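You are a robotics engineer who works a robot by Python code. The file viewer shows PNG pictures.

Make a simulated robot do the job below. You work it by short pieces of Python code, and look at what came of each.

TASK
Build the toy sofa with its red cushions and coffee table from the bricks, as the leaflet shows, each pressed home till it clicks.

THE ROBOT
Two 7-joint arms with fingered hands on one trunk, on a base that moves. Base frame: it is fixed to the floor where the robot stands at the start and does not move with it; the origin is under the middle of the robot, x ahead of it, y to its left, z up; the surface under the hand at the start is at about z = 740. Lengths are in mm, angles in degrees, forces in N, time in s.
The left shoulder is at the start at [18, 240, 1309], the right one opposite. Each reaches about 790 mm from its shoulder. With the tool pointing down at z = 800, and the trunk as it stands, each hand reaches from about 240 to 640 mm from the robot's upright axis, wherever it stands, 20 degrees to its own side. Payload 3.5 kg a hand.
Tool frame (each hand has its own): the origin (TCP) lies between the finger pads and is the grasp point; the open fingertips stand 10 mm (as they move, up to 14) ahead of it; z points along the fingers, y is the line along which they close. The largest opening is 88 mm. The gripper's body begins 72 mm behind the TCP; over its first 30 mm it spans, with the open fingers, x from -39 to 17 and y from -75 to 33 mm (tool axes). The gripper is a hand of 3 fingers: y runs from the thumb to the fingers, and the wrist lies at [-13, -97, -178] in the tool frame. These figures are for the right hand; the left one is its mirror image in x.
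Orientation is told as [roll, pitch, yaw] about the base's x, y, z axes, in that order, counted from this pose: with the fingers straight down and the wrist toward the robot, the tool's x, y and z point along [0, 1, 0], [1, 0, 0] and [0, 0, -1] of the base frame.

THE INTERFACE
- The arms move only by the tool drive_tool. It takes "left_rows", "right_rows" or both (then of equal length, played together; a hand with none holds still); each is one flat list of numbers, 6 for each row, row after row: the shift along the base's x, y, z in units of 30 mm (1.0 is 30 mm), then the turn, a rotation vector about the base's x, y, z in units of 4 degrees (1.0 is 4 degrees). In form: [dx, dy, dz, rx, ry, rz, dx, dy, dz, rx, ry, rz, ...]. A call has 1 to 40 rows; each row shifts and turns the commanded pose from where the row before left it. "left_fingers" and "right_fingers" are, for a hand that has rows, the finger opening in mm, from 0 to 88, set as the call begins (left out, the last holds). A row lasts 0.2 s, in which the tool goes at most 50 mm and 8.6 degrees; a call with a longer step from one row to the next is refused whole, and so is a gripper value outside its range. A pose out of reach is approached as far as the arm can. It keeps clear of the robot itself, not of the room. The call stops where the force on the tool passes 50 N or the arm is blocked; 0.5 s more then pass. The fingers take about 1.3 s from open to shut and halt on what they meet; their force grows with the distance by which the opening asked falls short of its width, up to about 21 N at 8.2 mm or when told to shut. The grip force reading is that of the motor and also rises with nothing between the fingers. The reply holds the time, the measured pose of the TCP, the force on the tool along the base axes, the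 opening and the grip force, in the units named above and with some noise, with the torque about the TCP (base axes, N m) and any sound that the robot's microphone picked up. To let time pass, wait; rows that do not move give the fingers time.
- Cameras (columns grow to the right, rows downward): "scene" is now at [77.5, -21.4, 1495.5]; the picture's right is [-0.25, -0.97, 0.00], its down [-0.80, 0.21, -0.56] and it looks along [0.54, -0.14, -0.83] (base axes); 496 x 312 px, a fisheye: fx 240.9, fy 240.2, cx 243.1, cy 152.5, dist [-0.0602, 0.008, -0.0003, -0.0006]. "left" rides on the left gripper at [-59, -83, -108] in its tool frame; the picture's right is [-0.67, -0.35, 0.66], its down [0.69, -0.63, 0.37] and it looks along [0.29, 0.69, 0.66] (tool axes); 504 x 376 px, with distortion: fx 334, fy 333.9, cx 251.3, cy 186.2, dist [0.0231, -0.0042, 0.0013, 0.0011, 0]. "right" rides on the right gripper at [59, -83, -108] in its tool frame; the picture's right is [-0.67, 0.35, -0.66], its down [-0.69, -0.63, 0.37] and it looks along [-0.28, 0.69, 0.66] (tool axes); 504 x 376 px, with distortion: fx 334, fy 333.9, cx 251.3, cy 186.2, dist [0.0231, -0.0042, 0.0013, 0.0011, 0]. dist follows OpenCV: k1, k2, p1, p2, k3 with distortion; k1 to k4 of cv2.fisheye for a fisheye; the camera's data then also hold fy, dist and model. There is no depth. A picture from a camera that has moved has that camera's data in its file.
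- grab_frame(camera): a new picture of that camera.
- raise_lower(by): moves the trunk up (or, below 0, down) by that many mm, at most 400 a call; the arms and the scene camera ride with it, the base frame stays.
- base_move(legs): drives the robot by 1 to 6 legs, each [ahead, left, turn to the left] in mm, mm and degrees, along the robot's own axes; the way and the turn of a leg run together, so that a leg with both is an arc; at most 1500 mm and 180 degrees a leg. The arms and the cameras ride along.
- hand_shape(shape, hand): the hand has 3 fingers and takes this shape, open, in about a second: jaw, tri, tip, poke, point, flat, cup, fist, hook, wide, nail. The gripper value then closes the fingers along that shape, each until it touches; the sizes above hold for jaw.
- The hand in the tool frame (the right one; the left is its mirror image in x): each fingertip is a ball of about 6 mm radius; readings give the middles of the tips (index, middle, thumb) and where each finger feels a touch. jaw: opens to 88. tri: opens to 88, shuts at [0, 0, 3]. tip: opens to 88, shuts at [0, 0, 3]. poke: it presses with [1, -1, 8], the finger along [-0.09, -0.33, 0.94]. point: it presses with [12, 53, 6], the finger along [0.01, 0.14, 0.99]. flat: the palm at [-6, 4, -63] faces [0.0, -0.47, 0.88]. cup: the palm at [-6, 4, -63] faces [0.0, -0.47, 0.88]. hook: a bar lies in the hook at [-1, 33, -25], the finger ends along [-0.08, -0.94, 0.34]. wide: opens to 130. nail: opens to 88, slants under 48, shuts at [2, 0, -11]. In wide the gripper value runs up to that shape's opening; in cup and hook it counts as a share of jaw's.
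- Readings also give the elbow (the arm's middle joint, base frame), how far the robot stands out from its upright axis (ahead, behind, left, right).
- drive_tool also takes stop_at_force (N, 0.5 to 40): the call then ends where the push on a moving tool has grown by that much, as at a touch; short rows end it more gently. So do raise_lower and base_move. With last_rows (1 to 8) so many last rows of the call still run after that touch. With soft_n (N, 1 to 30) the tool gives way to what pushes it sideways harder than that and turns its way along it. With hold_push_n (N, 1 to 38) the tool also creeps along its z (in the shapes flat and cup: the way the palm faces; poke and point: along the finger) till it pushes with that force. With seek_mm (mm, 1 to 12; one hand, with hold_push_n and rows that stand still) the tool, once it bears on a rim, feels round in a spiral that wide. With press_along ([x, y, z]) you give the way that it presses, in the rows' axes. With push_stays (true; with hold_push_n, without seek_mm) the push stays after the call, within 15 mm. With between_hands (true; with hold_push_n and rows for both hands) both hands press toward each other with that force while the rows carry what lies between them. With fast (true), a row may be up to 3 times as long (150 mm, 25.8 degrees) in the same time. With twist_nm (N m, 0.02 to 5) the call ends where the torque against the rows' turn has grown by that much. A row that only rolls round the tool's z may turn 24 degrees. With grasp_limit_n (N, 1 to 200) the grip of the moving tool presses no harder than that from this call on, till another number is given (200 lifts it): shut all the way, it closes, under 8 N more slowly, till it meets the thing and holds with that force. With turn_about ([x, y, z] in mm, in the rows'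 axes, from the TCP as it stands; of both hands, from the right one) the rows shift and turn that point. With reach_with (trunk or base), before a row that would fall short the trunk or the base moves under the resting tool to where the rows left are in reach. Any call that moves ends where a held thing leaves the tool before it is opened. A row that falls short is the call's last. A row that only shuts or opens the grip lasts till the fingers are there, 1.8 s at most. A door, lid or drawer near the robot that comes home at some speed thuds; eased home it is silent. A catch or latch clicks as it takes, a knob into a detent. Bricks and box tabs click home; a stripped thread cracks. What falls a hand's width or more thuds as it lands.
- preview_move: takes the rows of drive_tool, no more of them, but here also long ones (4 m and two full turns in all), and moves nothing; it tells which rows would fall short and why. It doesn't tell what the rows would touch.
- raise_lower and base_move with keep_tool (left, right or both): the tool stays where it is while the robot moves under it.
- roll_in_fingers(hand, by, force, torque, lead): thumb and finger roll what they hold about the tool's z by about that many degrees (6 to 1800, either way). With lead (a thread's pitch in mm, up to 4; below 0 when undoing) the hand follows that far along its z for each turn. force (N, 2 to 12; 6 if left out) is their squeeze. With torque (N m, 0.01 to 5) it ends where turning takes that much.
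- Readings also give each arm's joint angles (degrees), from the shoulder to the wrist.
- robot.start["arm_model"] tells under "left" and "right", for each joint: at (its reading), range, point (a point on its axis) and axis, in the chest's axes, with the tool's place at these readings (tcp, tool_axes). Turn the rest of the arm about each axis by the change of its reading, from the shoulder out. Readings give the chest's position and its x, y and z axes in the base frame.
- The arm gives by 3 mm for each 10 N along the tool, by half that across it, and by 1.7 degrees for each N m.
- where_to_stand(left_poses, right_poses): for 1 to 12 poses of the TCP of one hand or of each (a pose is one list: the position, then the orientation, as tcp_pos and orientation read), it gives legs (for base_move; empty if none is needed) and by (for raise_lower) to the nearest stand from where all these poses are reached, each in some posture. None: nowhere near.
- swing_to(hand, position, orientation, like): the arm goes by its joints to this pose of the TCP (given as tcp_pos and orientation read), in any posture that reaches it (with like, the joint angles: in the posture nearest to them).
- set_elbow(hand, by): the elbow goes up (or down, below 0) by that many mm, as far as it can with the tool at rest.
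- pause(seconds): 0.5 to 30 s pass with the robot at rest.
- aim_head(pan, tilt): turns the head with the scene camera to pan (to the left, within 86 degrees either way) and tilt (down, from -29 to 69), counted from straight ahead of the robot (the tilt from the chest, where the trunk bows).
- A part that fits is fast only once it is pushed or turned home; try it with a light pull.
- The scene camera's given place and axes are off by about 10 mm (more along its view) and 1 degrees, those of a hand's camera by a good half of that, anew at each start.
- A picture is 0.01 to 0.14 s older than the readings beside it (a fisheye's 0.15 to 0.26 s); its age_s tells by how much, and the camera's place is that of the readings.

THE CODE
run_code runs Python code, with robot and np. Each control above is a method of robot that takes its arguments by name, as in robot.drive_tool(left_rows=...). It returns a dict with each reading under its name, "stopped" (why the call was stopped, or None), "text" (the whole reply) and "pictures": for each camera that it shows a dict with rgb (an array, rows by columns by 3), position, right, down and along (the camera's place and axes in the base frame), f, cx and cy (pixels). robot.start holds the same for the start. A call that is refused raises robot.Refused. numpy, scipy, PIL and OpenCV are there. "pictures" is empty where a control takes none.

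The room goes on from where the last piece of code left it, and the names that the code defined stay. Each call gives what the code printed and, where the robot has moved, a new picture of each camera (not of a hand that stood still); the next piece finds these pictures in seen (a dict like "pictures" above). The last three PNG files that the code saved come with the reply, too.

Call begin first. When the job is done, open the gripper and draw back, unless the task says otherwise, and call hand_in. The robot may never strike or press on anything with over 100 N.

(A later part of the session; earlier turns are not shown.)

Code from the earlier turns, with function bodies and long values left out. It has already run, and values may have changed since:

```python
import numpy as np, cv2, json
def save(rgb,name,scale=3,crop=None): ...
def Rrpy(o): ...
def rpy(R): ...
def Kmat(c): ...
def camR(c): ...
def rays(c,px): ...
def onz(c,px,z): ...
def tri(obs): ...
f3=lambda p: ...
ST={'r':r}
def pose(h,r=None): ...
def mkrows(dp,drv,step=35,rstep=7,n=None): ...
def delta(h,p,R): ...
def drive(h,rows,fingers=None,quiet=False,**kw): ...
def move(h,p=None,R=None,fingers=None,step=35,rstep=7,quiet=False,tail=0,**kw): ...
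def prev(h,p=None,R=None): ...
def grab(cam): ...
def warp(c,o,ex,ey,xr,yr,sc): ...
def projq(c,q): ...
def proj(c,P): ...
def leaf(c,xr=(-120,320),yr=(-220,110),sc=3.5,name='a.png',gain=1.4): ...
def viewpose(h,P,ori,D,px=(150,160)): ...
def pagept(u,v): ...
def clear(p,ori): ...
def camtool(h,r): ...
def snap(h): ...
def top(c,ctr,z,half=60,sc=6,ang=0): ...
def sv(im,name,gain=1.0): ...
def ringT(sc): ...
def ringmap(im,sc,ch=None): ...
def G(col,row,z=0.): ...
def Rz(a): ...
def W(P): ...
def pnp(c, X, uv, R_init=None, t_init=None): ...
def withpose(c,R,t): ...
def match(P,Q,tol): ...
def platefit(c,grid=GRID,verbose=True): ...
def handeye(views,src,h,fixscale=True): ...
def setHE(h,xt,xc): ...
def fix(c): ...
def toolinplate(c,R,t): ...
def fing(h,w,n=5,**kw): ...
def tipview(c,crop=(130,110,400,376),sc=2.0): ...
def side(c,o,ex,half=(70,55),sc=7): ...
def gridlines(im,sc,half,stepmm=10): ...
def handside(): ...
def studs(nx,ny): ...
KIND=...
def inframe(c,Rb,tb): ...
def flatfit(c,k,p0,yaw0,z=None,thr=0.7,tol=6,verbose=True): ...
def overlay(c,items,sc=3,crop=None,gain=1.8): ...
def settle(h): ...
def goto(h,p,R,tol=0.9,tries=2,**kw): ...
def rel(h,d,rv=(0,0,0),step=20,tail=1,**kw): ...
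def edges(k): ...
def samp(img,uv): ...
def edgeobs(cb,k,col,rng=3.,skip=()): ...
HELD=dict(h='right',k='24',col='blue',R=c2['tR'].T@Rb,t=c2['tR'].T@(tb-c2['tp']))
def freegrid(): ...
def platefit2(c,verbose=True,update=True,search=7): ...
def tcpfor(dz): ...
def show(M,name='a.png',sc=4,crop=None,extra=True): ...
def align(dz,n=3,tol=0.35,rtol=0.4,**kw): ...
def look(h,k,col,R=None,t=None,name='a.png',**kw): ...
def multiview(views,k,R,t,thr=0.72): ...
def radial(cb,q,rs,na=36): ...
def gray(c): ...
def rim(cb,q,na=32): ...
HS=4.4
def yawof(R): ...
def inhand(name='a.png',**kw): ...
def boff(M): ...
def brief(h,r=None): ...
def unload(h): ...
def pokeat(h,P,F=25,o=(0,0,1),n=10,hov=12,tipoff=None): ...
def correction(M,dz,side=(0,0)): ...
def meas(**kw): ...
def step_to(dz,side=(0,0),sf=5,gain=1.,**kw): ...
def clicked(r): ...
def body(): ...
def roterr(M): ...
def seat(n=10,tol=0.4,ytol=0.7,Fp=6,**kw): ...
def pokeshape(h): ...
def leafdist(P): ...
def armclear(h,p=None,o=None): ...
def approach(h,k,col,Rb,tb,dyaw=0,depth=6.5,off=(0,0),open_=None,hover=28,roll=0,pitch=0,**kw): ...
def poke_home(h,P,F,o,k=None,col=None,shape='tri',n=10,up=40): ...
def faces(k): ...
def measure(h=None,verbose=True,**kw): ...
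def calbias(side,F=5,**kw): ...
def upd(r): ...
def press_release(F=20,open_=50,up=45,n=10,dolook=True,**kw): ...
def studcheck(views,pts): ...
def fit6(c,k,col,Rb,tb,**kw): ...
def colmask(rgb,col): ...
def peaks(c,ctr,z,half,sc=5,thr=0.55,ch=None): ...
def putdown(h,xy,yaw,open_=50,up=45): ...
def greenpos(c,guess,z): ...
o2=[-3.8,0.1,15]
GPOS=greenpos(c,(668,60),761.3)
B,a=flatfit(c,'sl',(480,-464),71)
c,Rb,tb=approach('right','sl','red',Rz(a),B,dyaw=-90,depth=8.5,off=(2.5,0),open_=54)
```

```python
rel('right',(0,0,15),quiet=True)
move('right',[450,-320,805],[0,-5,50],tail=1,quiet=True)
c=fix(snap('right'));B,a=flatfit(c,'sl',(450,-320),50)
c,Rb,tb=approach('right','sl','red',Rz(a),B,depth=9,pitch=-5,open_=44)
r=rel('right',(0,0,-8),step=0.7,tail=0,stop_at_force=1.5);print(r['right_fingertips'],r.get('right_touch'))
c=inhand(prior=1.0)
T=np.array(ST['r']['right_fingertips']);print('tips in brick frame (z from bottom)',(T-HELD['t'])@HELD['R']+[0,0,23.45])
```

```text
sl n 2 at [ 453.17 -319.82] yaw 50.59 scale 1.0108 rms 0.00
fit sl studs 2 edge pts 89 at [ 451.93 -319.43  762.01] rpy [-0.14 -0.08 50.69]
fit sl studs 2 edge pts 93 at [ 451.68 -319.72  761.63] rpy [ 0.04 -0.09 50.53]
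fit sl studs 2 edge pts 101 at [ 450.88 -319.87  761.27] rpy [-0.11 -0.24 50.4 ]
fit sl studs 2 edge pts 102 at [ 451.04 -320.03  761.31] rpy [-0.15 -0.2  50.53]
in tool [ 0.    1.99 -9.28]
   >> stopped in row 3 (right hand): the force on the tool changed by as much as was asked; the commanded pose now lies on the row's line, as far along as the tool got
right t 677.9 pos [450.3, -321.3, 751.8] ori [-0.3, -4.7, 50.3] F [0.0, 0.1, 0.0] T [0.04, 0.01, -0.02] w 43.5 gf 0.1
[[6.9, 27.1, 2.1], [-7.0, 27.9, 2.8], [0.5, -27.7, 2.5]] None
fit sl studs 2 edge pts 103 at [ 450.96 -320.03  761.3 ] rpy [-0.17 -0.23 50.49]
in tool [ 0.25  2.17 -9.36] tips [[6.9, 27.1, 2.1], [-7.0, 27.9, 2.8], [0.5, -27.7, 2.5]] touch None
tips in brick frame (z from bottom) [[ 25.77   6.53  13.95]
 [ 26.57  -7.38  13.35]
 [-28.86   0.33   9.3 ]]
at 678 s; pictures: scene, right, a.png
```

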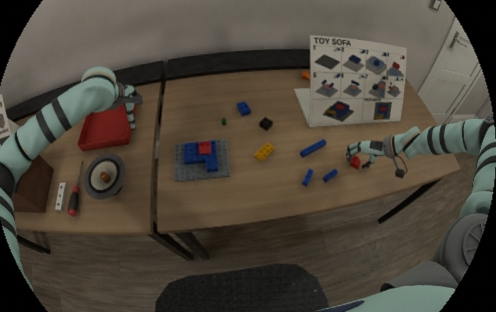

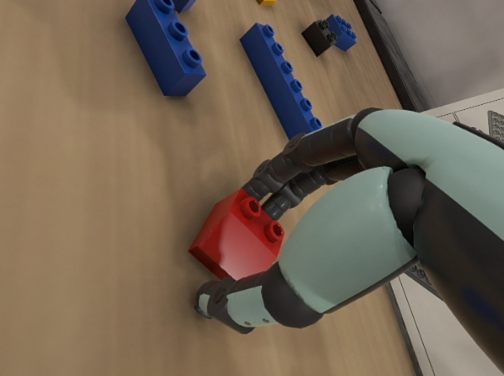

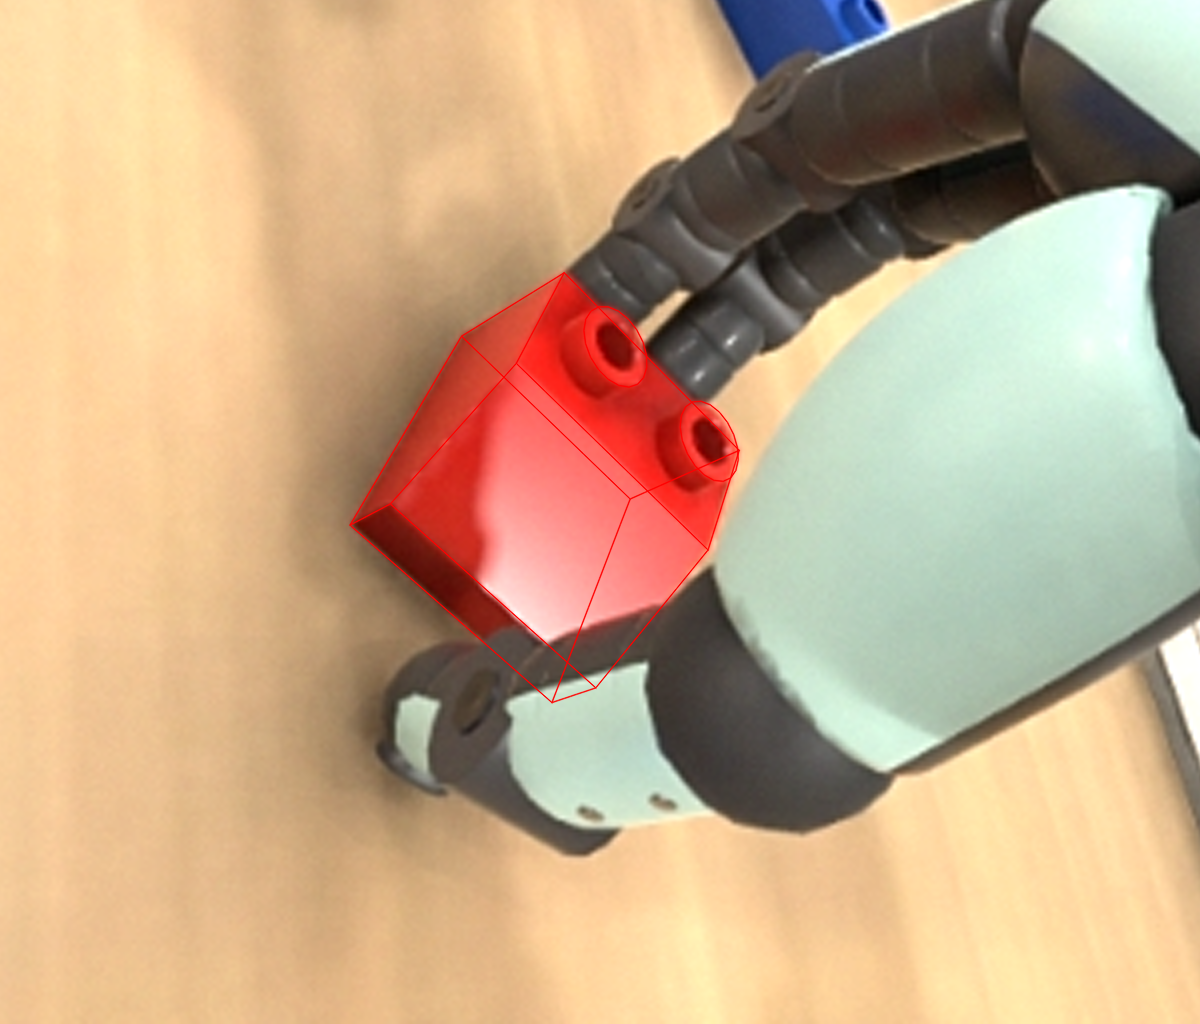

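```python
def tipsb():
    T=np.array(ST['r'][HELD['h']+'_fingertips']);print('tips in brick frame',((T-HELD['t'])@HELD['R']+[0,0,HS+KIND[HELD['k']]['H']]).round(1).tolist())
r=drive('right',[0]*6*6,hold_push_n=2.5,press_along=[0,0,-1]);print(r['right_fingertips'],r.get('right_touch'))
c=inhand(prior=1.0);tipsb()
```

```text
right t 679.7 pos [450.4, -320.6, 751.6] ori [-0.3, -4.6, 50.3] F [0.08, -0.39, 2.3] T [-0.06, 0.02, -0.01] w 43.8 gf 0.0
[[6.9, 27.1, 2.1], [-7.0, 27.9, 2.8], [-0.1, -29.3, 2.8]] [None, None, [3.2, -32.1, 9.2]]
fit sl studs 2 edge pts 103 at [ 450.98 -320.09  761.38] rpy [-0.12 -0.2  50.45]
in tool [-0.17  1.55 -9.69] tips [[6.9, 27.1, 2.1], [-7.0, 27.9, 2.8], [-0.1, -29.3, 2.8]] touch [None, None, [3.1, -31.5, 10.2]]
tips in brick frame [[26.4, 7.0, 13.6], [27.2, -6.9, 13.0], [-29.8, 0.1, 8.6]]
at 680 s; pictures: scene, a.png
```

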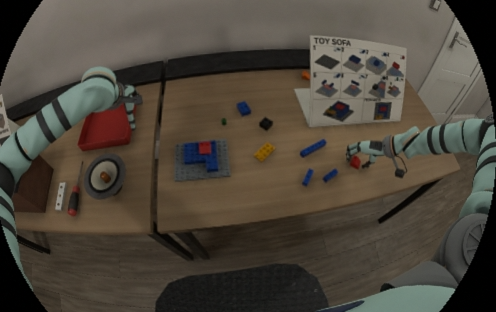

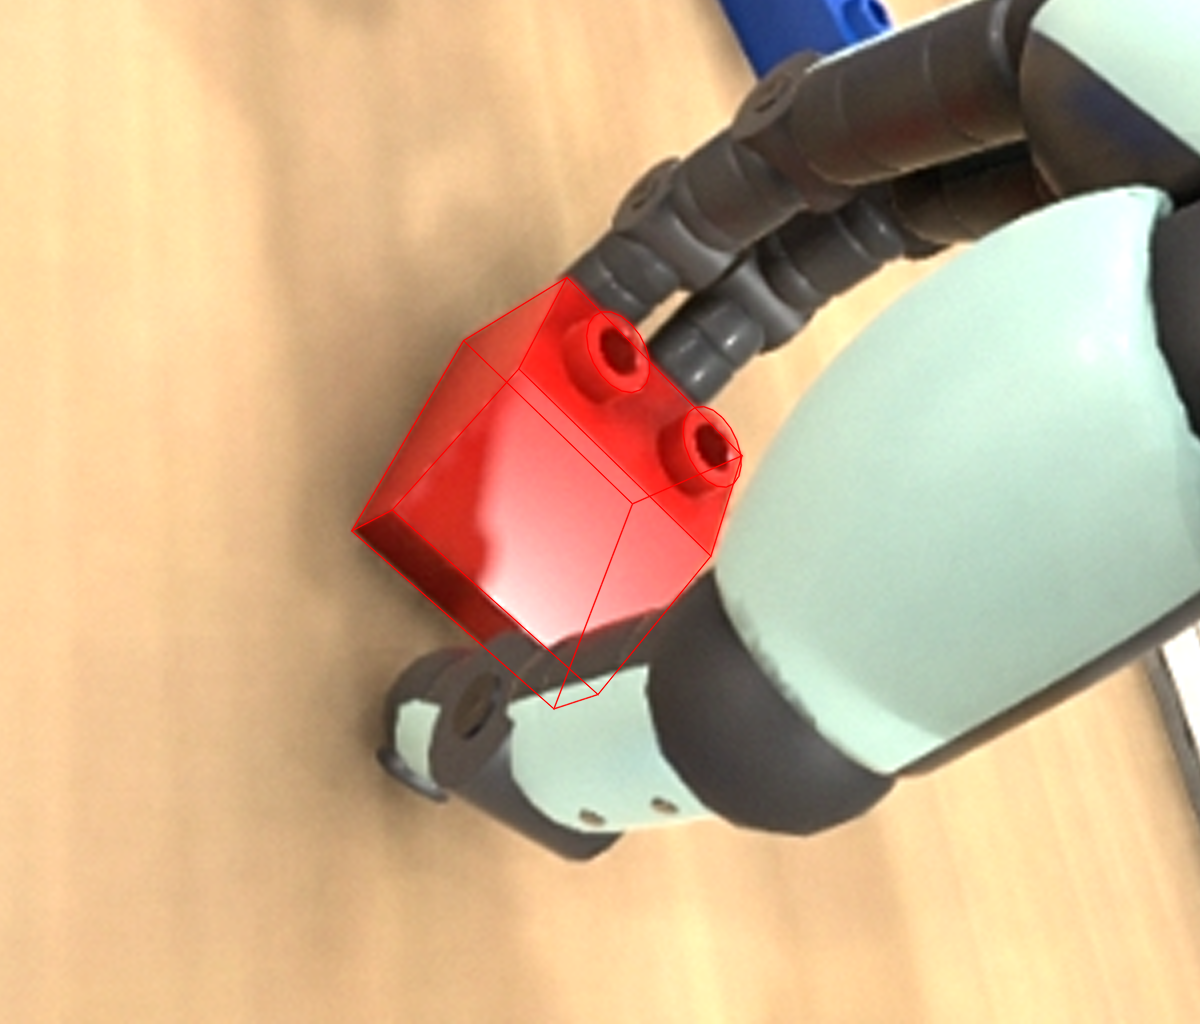

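```python
rel('right',np.array([np.cos(np.radians(50)),np.sin(np.radians(50)),0])*1.0+[0,0,1.5],quiet=True)
fing('right',36,4)
r=drive('right',[0]*6*6,hold_push_n=1.5,press_along=[0,0,-1]);print(r['right_fingertips'],r.get('right_touch'))
c=inhand(name=None,prior=1.0);tipsb()
rel('right',(0,0,1.2),quiet=True)
c=inhand(name=None,prior=1.0);tipsb()
r=fing('right',0,8,grasp_limit_n=7);brief('right')
c=inhand(prior=0.3);tipsb()
```

```text
right t 683.6 pos [450.9, -320.1, 753.1] ori [-0.3, -4.6, 50.3] F [0.11, -0.2, 1.2] T [-0.04, 0.07, 0.05] w 36.1 gf 0.1
[[7.1, 23.8, 3.2], [-6.4, 24.1, 3.8], [-0.8, -25.2, 3.0]] [None, None, [3.0, -28.3, 10.6]]
fit sl studs 2 edge pts 102 at [ 452.04 -318.71  762.87] rpy [-0.18 -0.21 50.47]
in tool [ 0.05  2.37 -9.62] tips [[7.1, 23.8, 3.2], [-6.4, 24.1, 3.8], [-0.8, -25.2, 3.0]] touch [None, None, [2.8, -28.2, 9.1]]
tips in brick frame [[22.4, 7.0, 12.3], [22.7, -6.6, 11.7], [-26.5, -0.8, 8.8]]
fit sl studs 2 edge pts 100 at [ 452.05 -318.75  762.85] rpy [-0.3  -0.44 50.65]
in tool [-0.19  2.12 -9.3 ] tips [[7.1, 23.8, 3.2], [-6.4, 24.1, 3.8], [-0.1, -25.0, 2.7]] touch None
tips in brick frame [[22.6, 7.2, 12.6], [22.9, -6.3, 12.1], [-26.1, 0.2, 9.4]]
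right t 687.1 pos [450.3, -320.2, 753.1] ori [-0.4, -4.6, 50.3] F [-0.07, -0.23, 0.59] T [-0.05, 0.02, 0.02] w 28.1 gf 7.2
fit sl studs 2 edge pts 77 at [ 449.49 -320.9   762.88] rpy [-0.12 -1.88 49.52]
in tool [ 0.11 -0.27 -9.84] tips [[7.2, 19.2, 3.2], [-7.5, 19.0, 3.4], [0.3, -20.3, 1.7]] touch [[7.1, 15.2, 3.1], [-6.8, 14.8, 2.7], [0.1, -17.1, 4.5]]
tips in brick frame [[20.0, 7.3, 11.3], [20.0, -7.4, 11.2], [-19.5, -0.1, 11.0]]
at 688 s; pictures: scene, right, a.png
```

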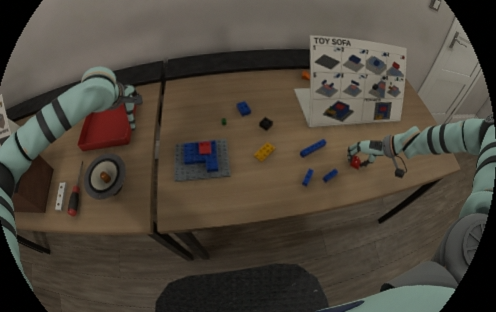

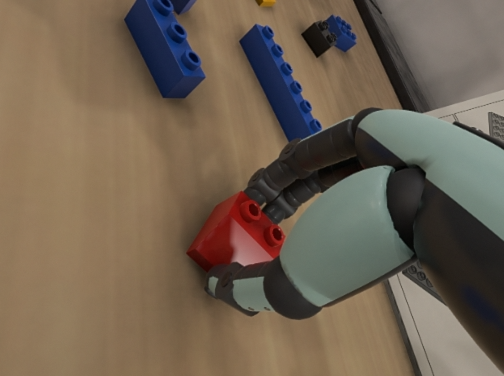

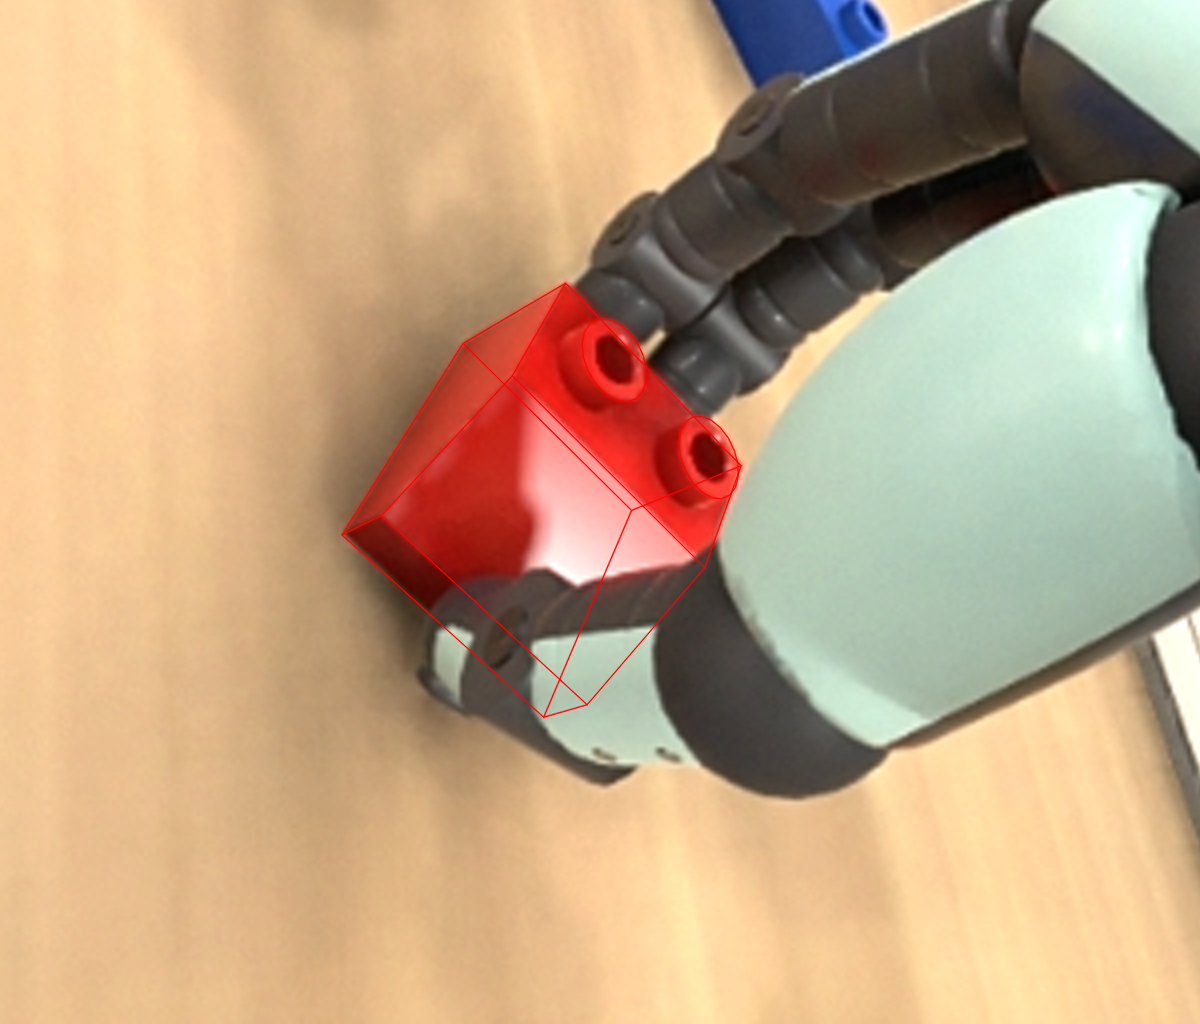

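```python
r=fing('right',34,4)
c=inhand(name=None,prior=0.5);tipsb()
r=drive('right',[0]*6*6,hold_push_n=1.5,press_along=[0,0,-1]);
c=inhand(name=None,prior=0.5);tipsb()
r=fing('right',0,8,grasp_limit_n=7);brief('right')
c=inhand(name=None,prior=0.3);tipsb()
rel('right',(0,0,5),step=2)
c=inhand(name=None,prior=0.1);tipsb()
upd(robot.pause(seconds=3));c=inhand(prior=0.1);tipsb()
```

```text
fit sl studs 2 edge pts 99 at [ 450.14 -320.16  762.08] rpy [-0.22 -1.71 49.75]
in tool [ 0.2   0.65 -9.36] tips [[7.1, 23.4, 1.8], [-7.3, 22.1, 3.7], [0.2, -22.9, 3.0]] touch None
tips in brick frame [[23.3, 7.1, 13.5], [22.2, -7.3, 11.6], [-22.8, -0.2, 9.8]]
right t 690.9 pos [450.4, -319.5, 751.5] ori [-0.3, -4.6, 50.3] F [0.16, -0.11, 0.93] T [-0.05, 0.01, 0.03] w 34.1 gf 0.0
fit sl studs 2 edge pts 99 at [ 449.96 -319.54  761.48] rpy [-0.28 -1.25 49.77]
in tool [  0.18   0.56 -10.07] tips [[7.1, 23.4, 1.8], [-7.3, 22.1, 3.7], [-0.1, -24.8, 2.1]] touch [None, None, [2.8, -27.0, 10.3]]
tips in brick frame [[23.4, 7.1, 12.9], [22.4, -7.3, 11.0], [-24.6, -0.5, 9.8]]
right t 693.5 pos [450.1, -319.5, 751.5] ori [-0.3, -4.6, 50.3] F [0.02, -0.36, 1.96] T [-0.07, 0.0, 0.02] w 26.9 gf 6.5
fit sl studs 2 edge pts 89 at [ 448.95 -320.48  761.79] rpy [-0.05 -1.59 48.52]
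in tool [  0.21  -0.66 -10.38] tips [[7.3, 19.2, 2.7], [-6.6, 18.1, 2.6], [-0.2, -20.4, 1.6]] touch [[7.6, 14.9, 3.7], [-7.3, 13.5, 2.1], [0.0, -18.1, 4.3]]
tips in brick frame [[20.3, 7.7, 11.4], [19.6, -6.3, 11.5], [-19.1, -1.0, 10.4]]
right t 695.0 pos [449.9, -319.5, 755.5] ori [-0.3, -4.6, 50.3] F [0.9, 0.2, 1.1] T [-0.02, 0.03, 0.01] w 25.2 gf 6.8
fit sl studs 2 edge pts 82 at [ 446.41 -323.02  763.18] rpy [ -0.21 -10.26  48.02]
in tool [ 0.46 -4.22 -8.04] tips [[7.0, 17.1, 3.0], [-6.7, 17.1, 2.9], [-0.4, -18.6, 3.1]] touch [[7.2, 13.0, 2.6], [-7.6, 13.3, 4.5], [0.6, -13.8, 4.9]]
tips in brick frame [[19.9, 7.4, 10.4], [20.4, -6.3, 10.4], [-15.4, -1.4, 13.8]]
fit sl studs 2 edge pts 83 at [ 446.52 -322.88  763.09] rpy [-0.25 -9.85 48.08]
in tool [ 0.37 -4.53 -7.58] tips [[7.1, 17.2, 3.2], [-7.2, 16.1, 4.5], [-0.4, -18.6, 3.1]] touch [[6.0, 13.4, 4.3], [-6.6, 12.3, 3.3], [-1.0, -15.8, 5.6]]
tips in brick frame [[20.4, 7.6, 10.8], [19.7, -6.7, 9.5], [-15.0, -1.3, 14.1]]
at 699 s; pictures: scene, right, a.png
```

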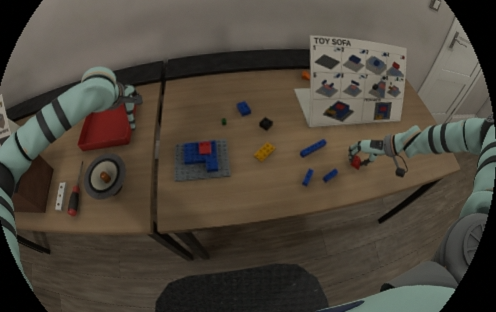

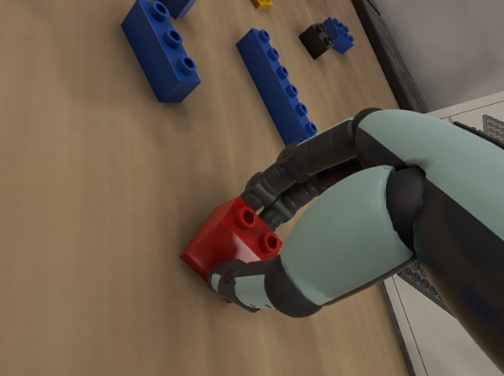

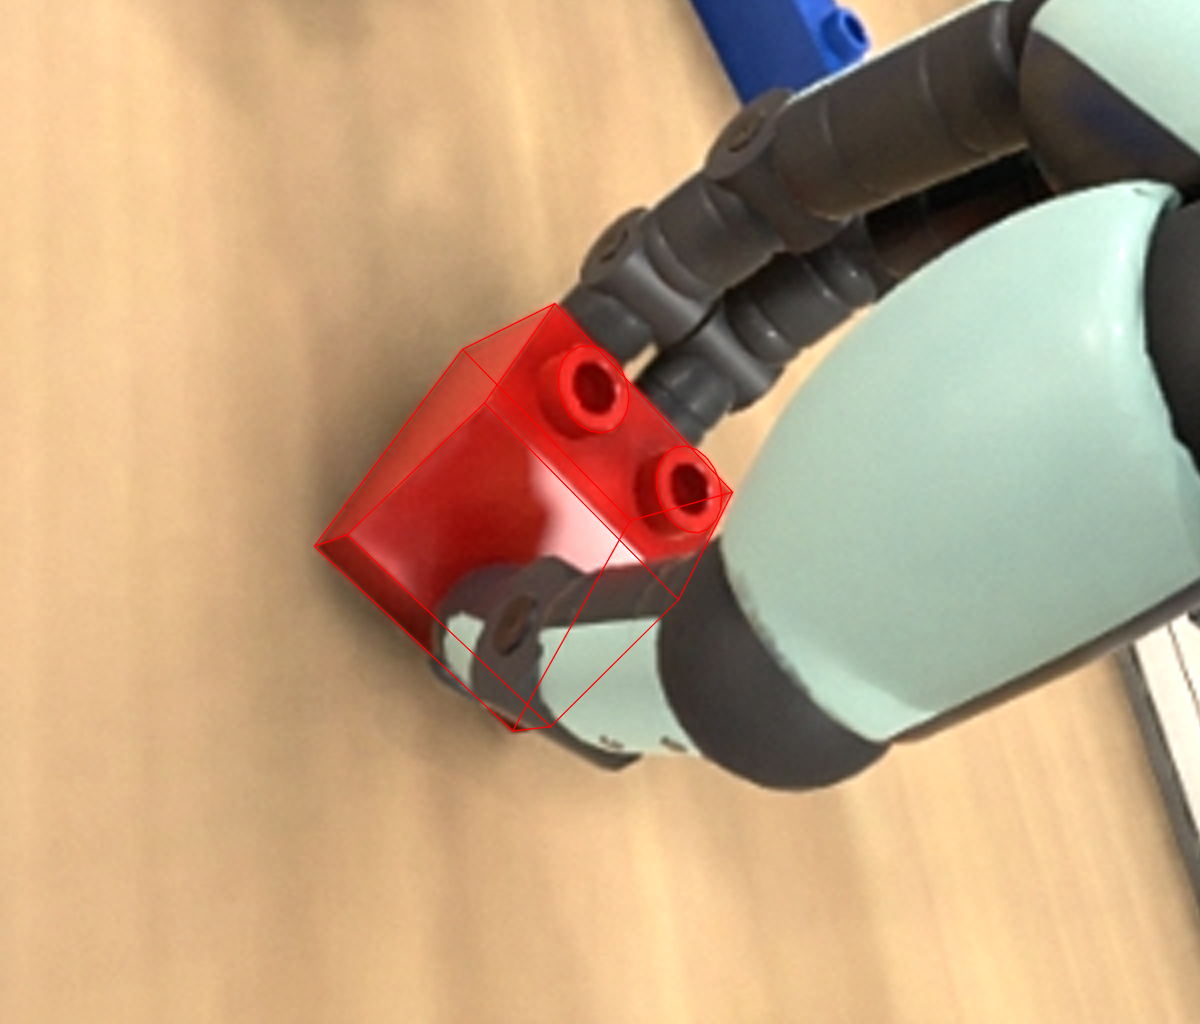

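```python
rel('right',(0,0,-3),step=1,quiet=True)
fing('right',46,5,grasp_limit_n=200)
rel('right',(0,0,45),step=10,quiet=True)
move('right',None,[0,0,50],quiet=True)
upd(robot.hand_shape(shape='nail',hand='right'));ims=[]
for w in(48,40,31,22):
    fing('right',w,5);c=fix(snap('right'));print(w,c['r']['right_grip_width'],c['r']['right_fingertips']);ims.append(tipview(c,(150,140,330,350),2.2))
sv(np.hstack(ims),'a.png')
fing('right',44,4)
c=fix(snap('right'));Rb,tb=fit6(c,'sl','red',Rz(49),np.array([449,-321,761.3]),prior=0.3)
```

```text
48 48.2 [[0.1, 29.7, -10.9], [-7.5, -2.5, -39.2], [1.1, -31.8, -11.1]]
40 42.3 [[0.0, 26.1, -11.0], [-7.5, -2.5, -39.2], [1.2, -27.4, -12.3]]
31 30.8 [[1.3, 20.9, -10.2], [-7.7, -2.9, -39.3], [1.1, -21.1, -12.1]]
22 22.4 [[2.6, 16.7, -10.0], [-7.1, -2.6, -40.0], [1.3, -17.6, -11.1]]
fit sl studs 2 edge pts 106 at [ 448.25 -321.79  762.92] rpy [-0.06 -0.39 48.28]
at 717 s; pictures: scene, right, a.png
```

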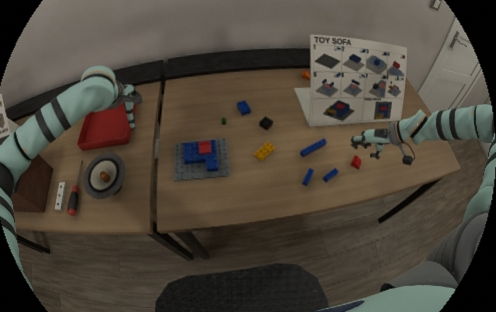

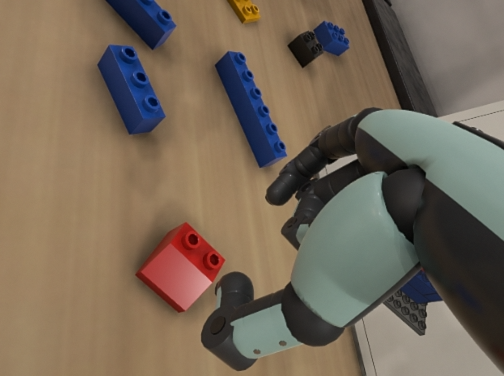

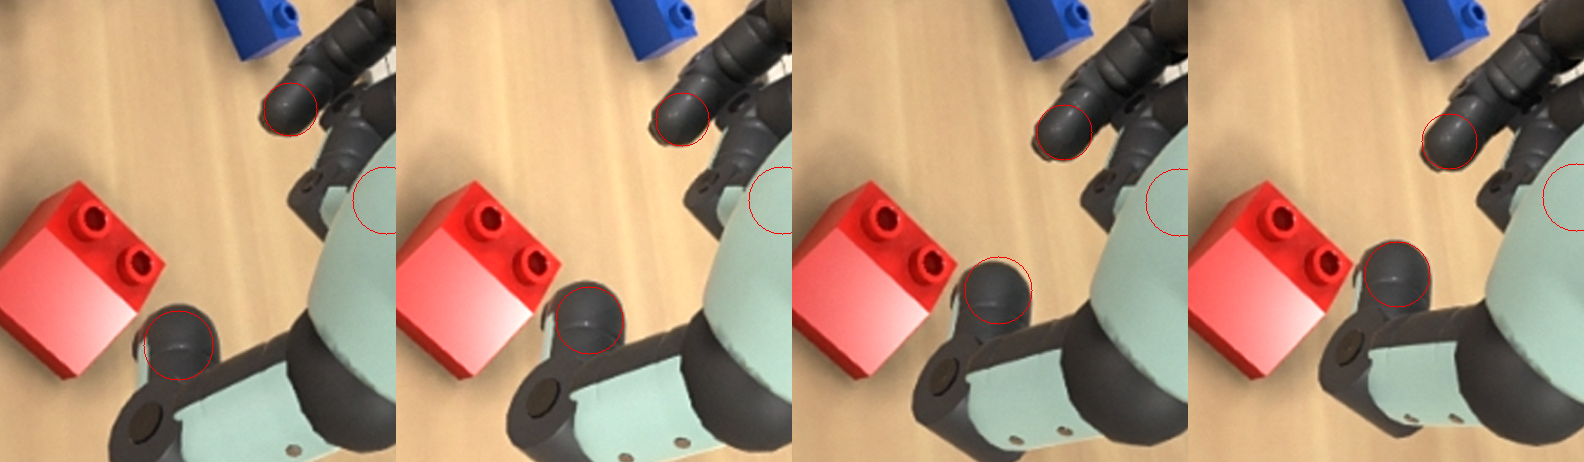

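```python
upd(robot.hand_shape(shape='tri',hand='right'))
fing('right',21,6)
c,Rb,tb=approach('right','sl','red',Rb,tb,depth=-2.5,pitch=22,off=(12.5,0),open_=21);tipsb();armclear('right')
r=drive('right',[0]*6*6,hold_push_n=1.3,press_along=[0,0,-1]);print(r['right_fingertips'],r.get('right_touch'))
c=inhand(prior=0.5);tipsb()
```

```text
fit sl studs 2 edge pts 125 at [ 448.2  -321.92  761.42] rpy [-0.08 -0.12 48.32]
fit sl studs 1 edge pts 114 at [ 448.89 -321.12  761.6 ] rpy [-0.11 -0.09 48.29]
fit sl studs 1 edge pts 105 at [ 449.33 -321.56  761.08] rpy [-0.19 -0.22 48.26]
fit sl studs 1 edge pts 105 at [ 448.98 -321.95  762.96] rpy [-0.29  0.02 48.25]
in tool [  0.2  -10.36   7.51]
tips in brick frame [[26.7, 7.4, 18.0], [26.5, -8.2, 17.5], [-3.2, 0.1, 30.6]]
to leaflet: forearm axis 246 wrist 246 hand 93 cam 268 elbow [ 282.3 -366.1 1205.9]
right t 728.9 pos [456.2, -313.6, 761.7] ori [0.0, 22.2, 48.3] F [0.05, -0.09, -0.07] T [0.04, 0.0, 0.0] w 21.9 gf 0.1
[[7.5, 16.4, 2.5], [-8.1, 16.4, 3.0], [0.3, -16.0, 2.1]] None
fit sl studs 1 edge pts 105 at [ 447.61 -322.22  761.35] rpy [-0.35 -0.04 48.22]
in tool [  0.68 -11.25   4.97] tips [[7.5, 16.4, 2.5], [-8.1, 16.4, 3.0], [0.3, -16.0, 2.1]] touch None
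tips in brick frame [[26.5, 6.9, 15.3], [26.3, -8.7, 14.8], [-3.3, -0.4, 27.9]]
at 729 s; pictures: scene, right, a.png
```

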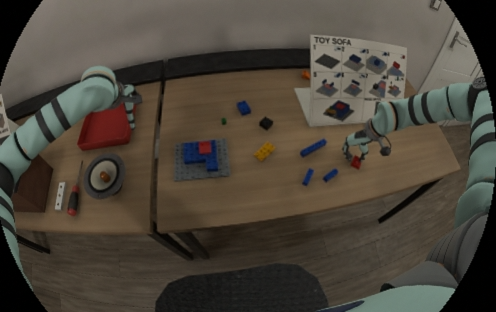

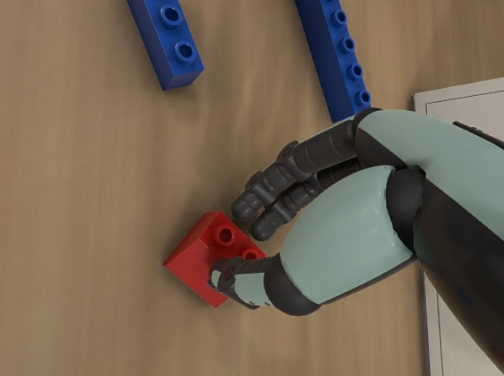

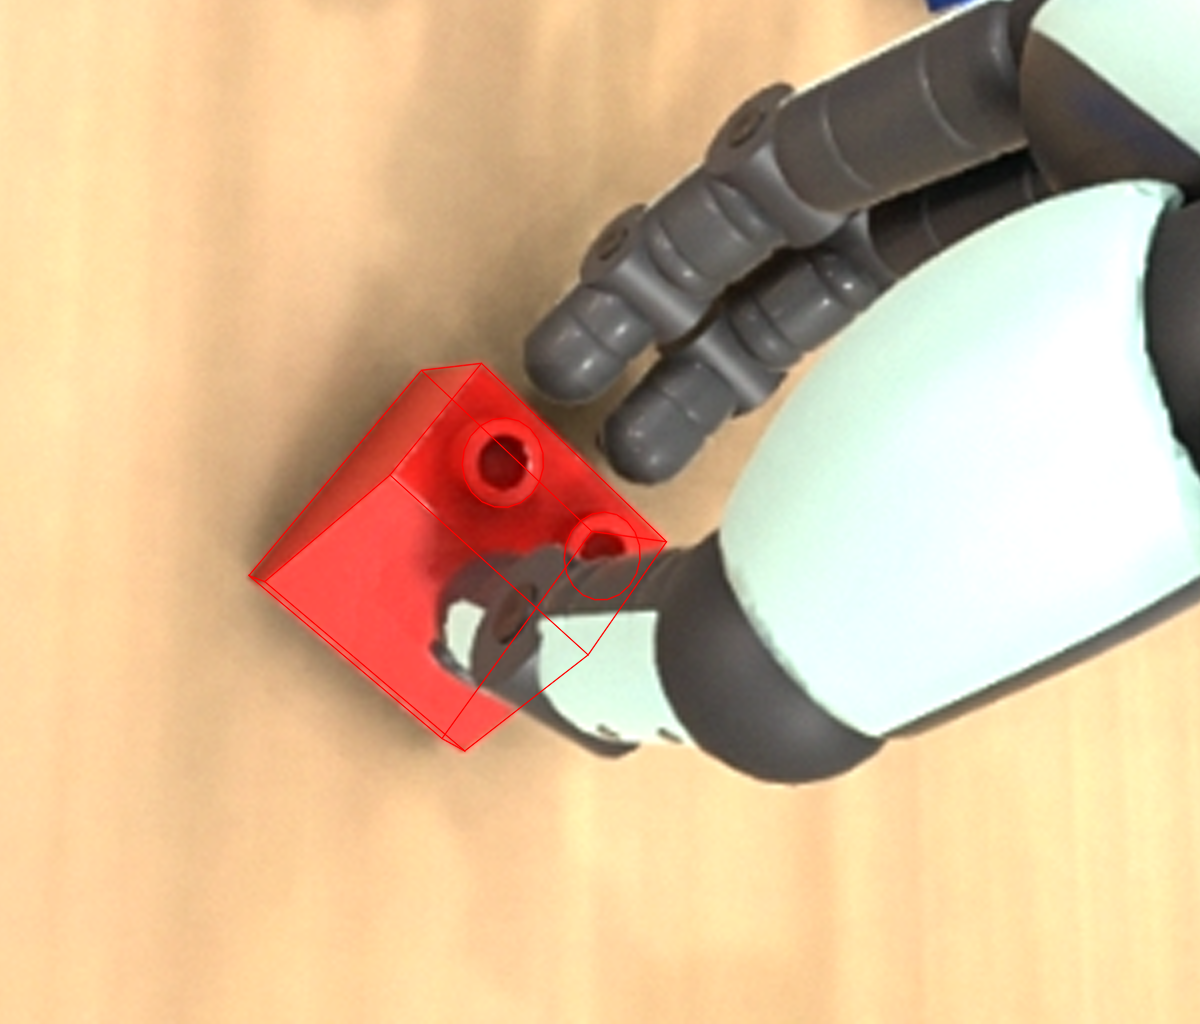

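```python
rel('right',(0,0,-0.7),quiet=True)
c=inhand(name=None,prior=0.5);tipsb()
r=fing('right',0,8,grasp_limit_n=7);brief('right')
c=inhand(name=None,prior=0.2);tipsb()
rel('right',(0,0,5),step=2)
c=inhand(name=None,prior=0.1);tipsb()
upd(robot.pause(seconds=3));c=inhand(prior=0.1);tipsb()
```

```text
fit sl studs 1 edge pts 104 at [ 449.09 -321.15  761.68] rpy [-0.37 -0.12 48.16]
in tool [ -0.38 -11.59   4.21] tips [[7.5, 16.4, 2.5], [-8.1, 16.4, 3.0], [0.3, -16.0, 2.1]] touch None
tips in brick frame [[26.5, 8.0, 14.5], [26.4, -7.6, 13.9], [-3.3, 0.7, 27.1]]
right t 732.6 pos [457.1, -311.6, 761.6] ori [0.0, 22.2, 48.3] F [0.15, 0.2, 0.34] T [0.0, 0.0, -0.01] w 7.7 gf 5.6
fit sl studs 1 edge pts 106 at [ 447.57 -324.49  761.63] rpy [-0.4   0.65 54.78]
in tool [ -1.39 -14.76   5.89] tips [[6.9, 4.5, 3.1], [-6.8, 8.3, 1.8], [0.4, -12.8, 1.5]] touch [[6.7, 1.9, 4.8], [-8.0, 3.9, 3.8], [0.7, -10.6, 2.8]]
tips in brick frame [[19.8, 6.1, 19.0], [22.2, -7.9, 18.7], [3.6, 1.4, 26.8]]
right t 734.3 pos [457.5, -312.9, 766.7] ori [0.1, 22.0, 48.3] F [0.1, 0.6, 0.5] T [-0.01, 0.04, 0.01] w 5.8 gf 4.3
fit sl studs 1 edge pts 104 at [ 447.54 -325.33  765.44] rpy [-2.13  0.78 52.85]
in tool [ -0.5  -14.8    6.91] tips [[7.3, 5.1, 4.1], [-7.2, 7.3, 1.6], [0.4, -12.8, 1.5]] touch [[7.5, 2.3, 4.9], [-7.6, 3.2, 4.7], [1.2, -9.9, 4.2]]
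tips in brick frame [[20.1, 6.4, 19.1], [21.9, -8.3, 20.1], [3.9, 0.4, 27.8]]
fit sl studs 1 edge pts 104 at [ 447.54 -325.3   765.42] rpy [-2.2   0.8  52.83]
in tool [ -0.49 -14.78   6.92] tips [[7.3, 5.1, 4.1], [-7.2, 7.3, 1.6], [0.4, -12.8, 1.5]] touch [[5.9, 1.5, 4.1], [-8.0, 2.2, 3.0], [0.6, -10.0, 3.7]]
tips in brick frame [[20.1, 6.4, 19.2], [21.9, -8.3, 20.1], [3.9, 0.4, 27.8]]
at 738 s; pictures: scene, right, a.png
```

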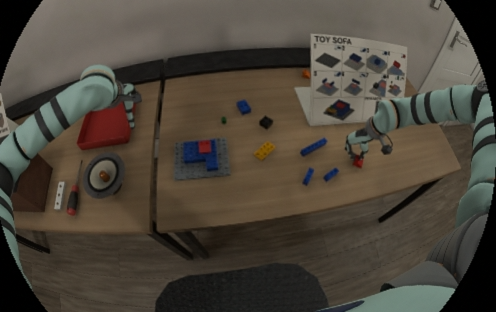

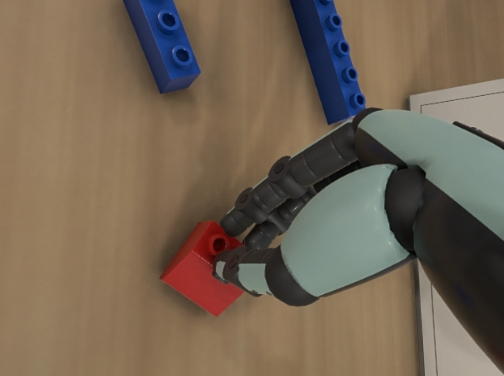

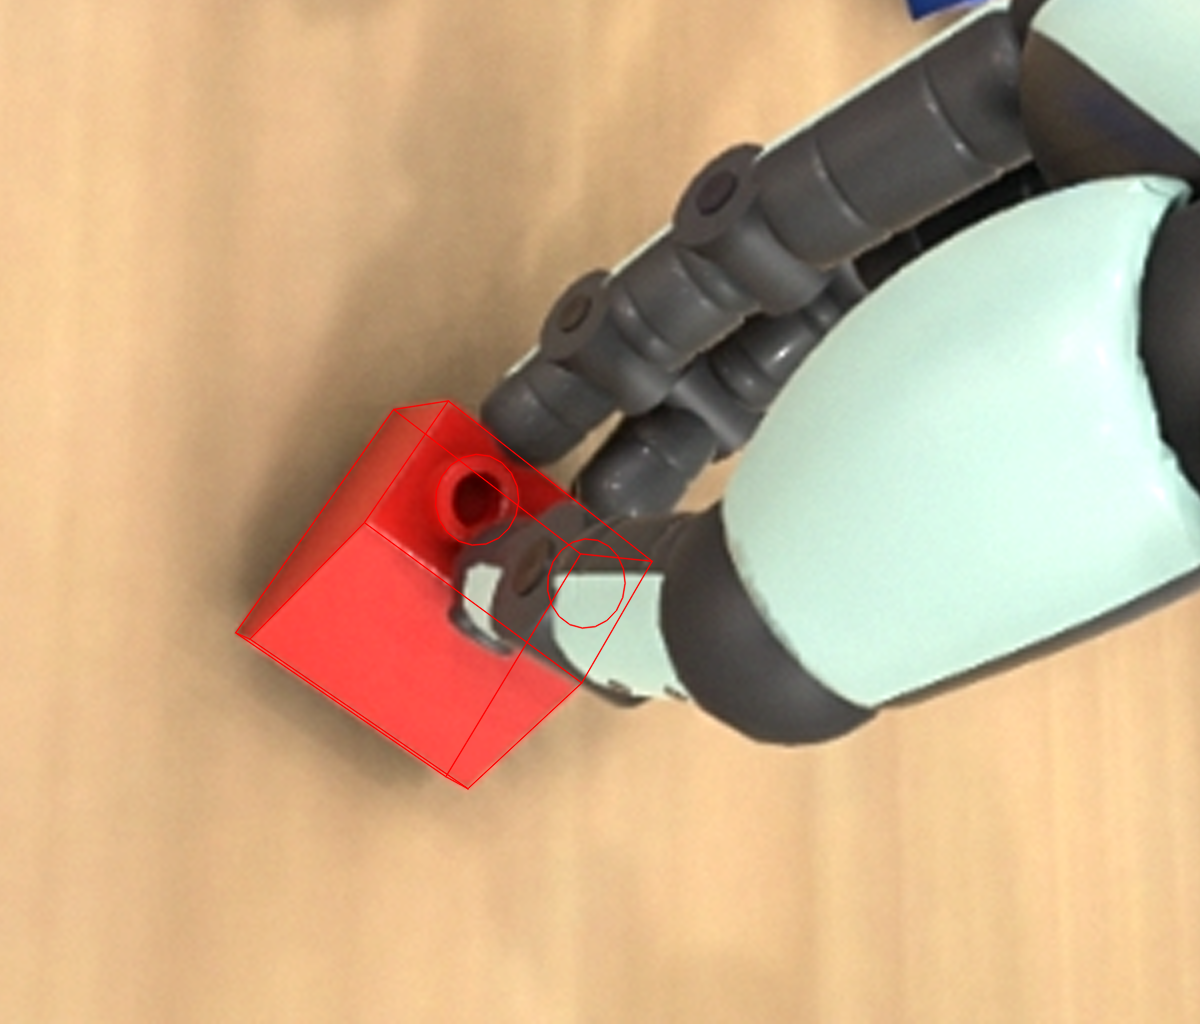

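```python
rel('right',(0,0,-6),step=1,tail=0,stop_at_force=2)
fing('right',19,5)
c=inhand(name=None,prior=0.5);tipsb()
Rb,tb=c['tR']@HELD['R'],c['tp']+c['tR']@HELD['t']
dp,drv=delta('right',tb+Rb@[11,0,0]+[0,0,-1.5],[0,24,yawof(Rb)]);print(dp,drv)
drive('right',mkrows([dp[0],dp[1],0],drv)+[0]*6,quiet=True)
r=drive('right',[0]*6*8,hold_push_n=2,press_along=[0,0,-1]);print(r['right_fingertips'],r.get('right_touch'))
c=inhand(prior=0.5);tipsb()
```

```text
>> stopped in row 6 (right hand): the force on the tool changed by as much as was asked; the commanded pose now lies on the row's line, as far along as the tool got
right t 740.0 pos [457.1, -313.2, 763.2] ori [0.1, 22.0, 48.4] F [-0.5, -0.4, 1.0] T [-0.02, -0.01, 0.02] w 5.6 gf 5.0
fit sl studs 1 edge pts 107 at [ 445.79 -324.68  761.9 ] rpy [-0.55  0.47 52.89]
in tool [ -0.61 -15.57   6.72] tips [[8.3, 16.1, 3.7], [-6.7, 15.4, 2.8], [-0.1, -16.5, 2.8]] touch None
tips in brick frame [[31.2, 6.6, 14.7], [29.7, -8.4, 15.6], [0.6, 0.4, 27.4]]
[-4.17 -4.31 -1.99] [-1.61  1.2   4.53]
right t 745.2 pos [452.6, -317.2, 758.3] ori [0.1, 24.0, 52.6] F [-0.04, -0.01, -0.19] T [0.02, -0.03, -0.01] w 17.7 gf 0.0
[[8.3, 16.1, 3.7], [-6.7, 15.4, 2.8], [-0.1, -16.5, 2.8]] None
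fit sl studs 0 edge pts 21 at [ 435.34 -329.02  785.81] rpy [-0.4   2.42 56.9 ]
in tool [  6.42 -29.36 -17.03] tips [[8.3, 16.1, 3.7], [-6.7, 15.4, 2.8], [-0.1, -16.5, 2.8]] touch None
tips in brick frame [[34.7, -0.3, -12.5], [33.2, -15.3, -11.6], [4.2, -6.6, 0.2]]
at 746 s; pictures: scene, right, a.png
```

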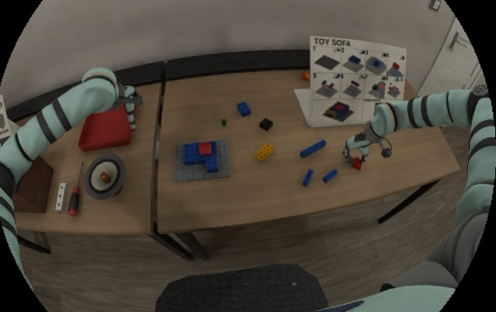

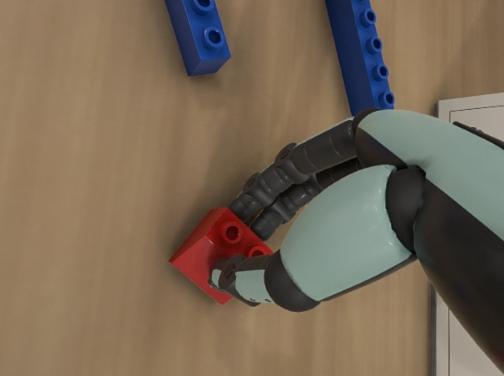

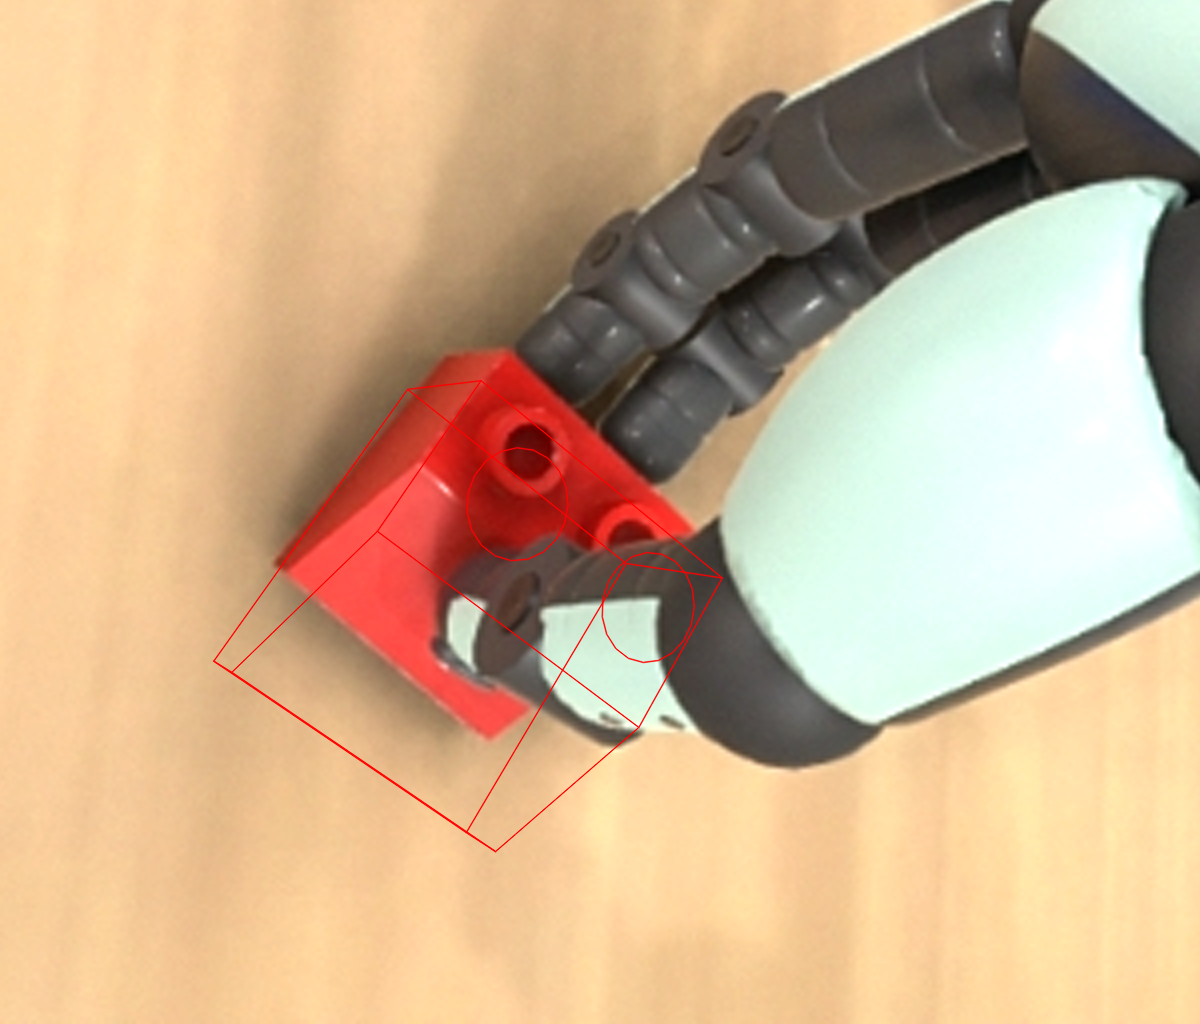

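```python
def refit(Rb,tb,prior=0.5,name=None):
    h=HELD['h'];p,R=pose(h);HELD.update(R=R.T@Rb,t=R.T@(tb-p));c=inhand(name=name,prior=prior);tipsb();return c['tR']@HELD['R'],c['tp']+c['tR']@HELD['t']
Rb,tb=refit(Rb,tb,name='a.png')
```

```text
fit sl studs 1 edge pts 104 at [ 445.91 -325.14  762.1 ] rpy [-0.27 -0.09 53.  ]
in tool [  0.49 -11.02   0.75] tips [[8.3, 16.1, 3.7], [-6.7, 15.4, 2.8], [-0.1, -16.5, 2.8]] touch None
tips in brick frame [[23.6, 7.7, 9.7], [23.2, -7.3, 10.7], [-5.8, -0.6, 23.8]]
at 746 s; pictures: scene, a.png
```

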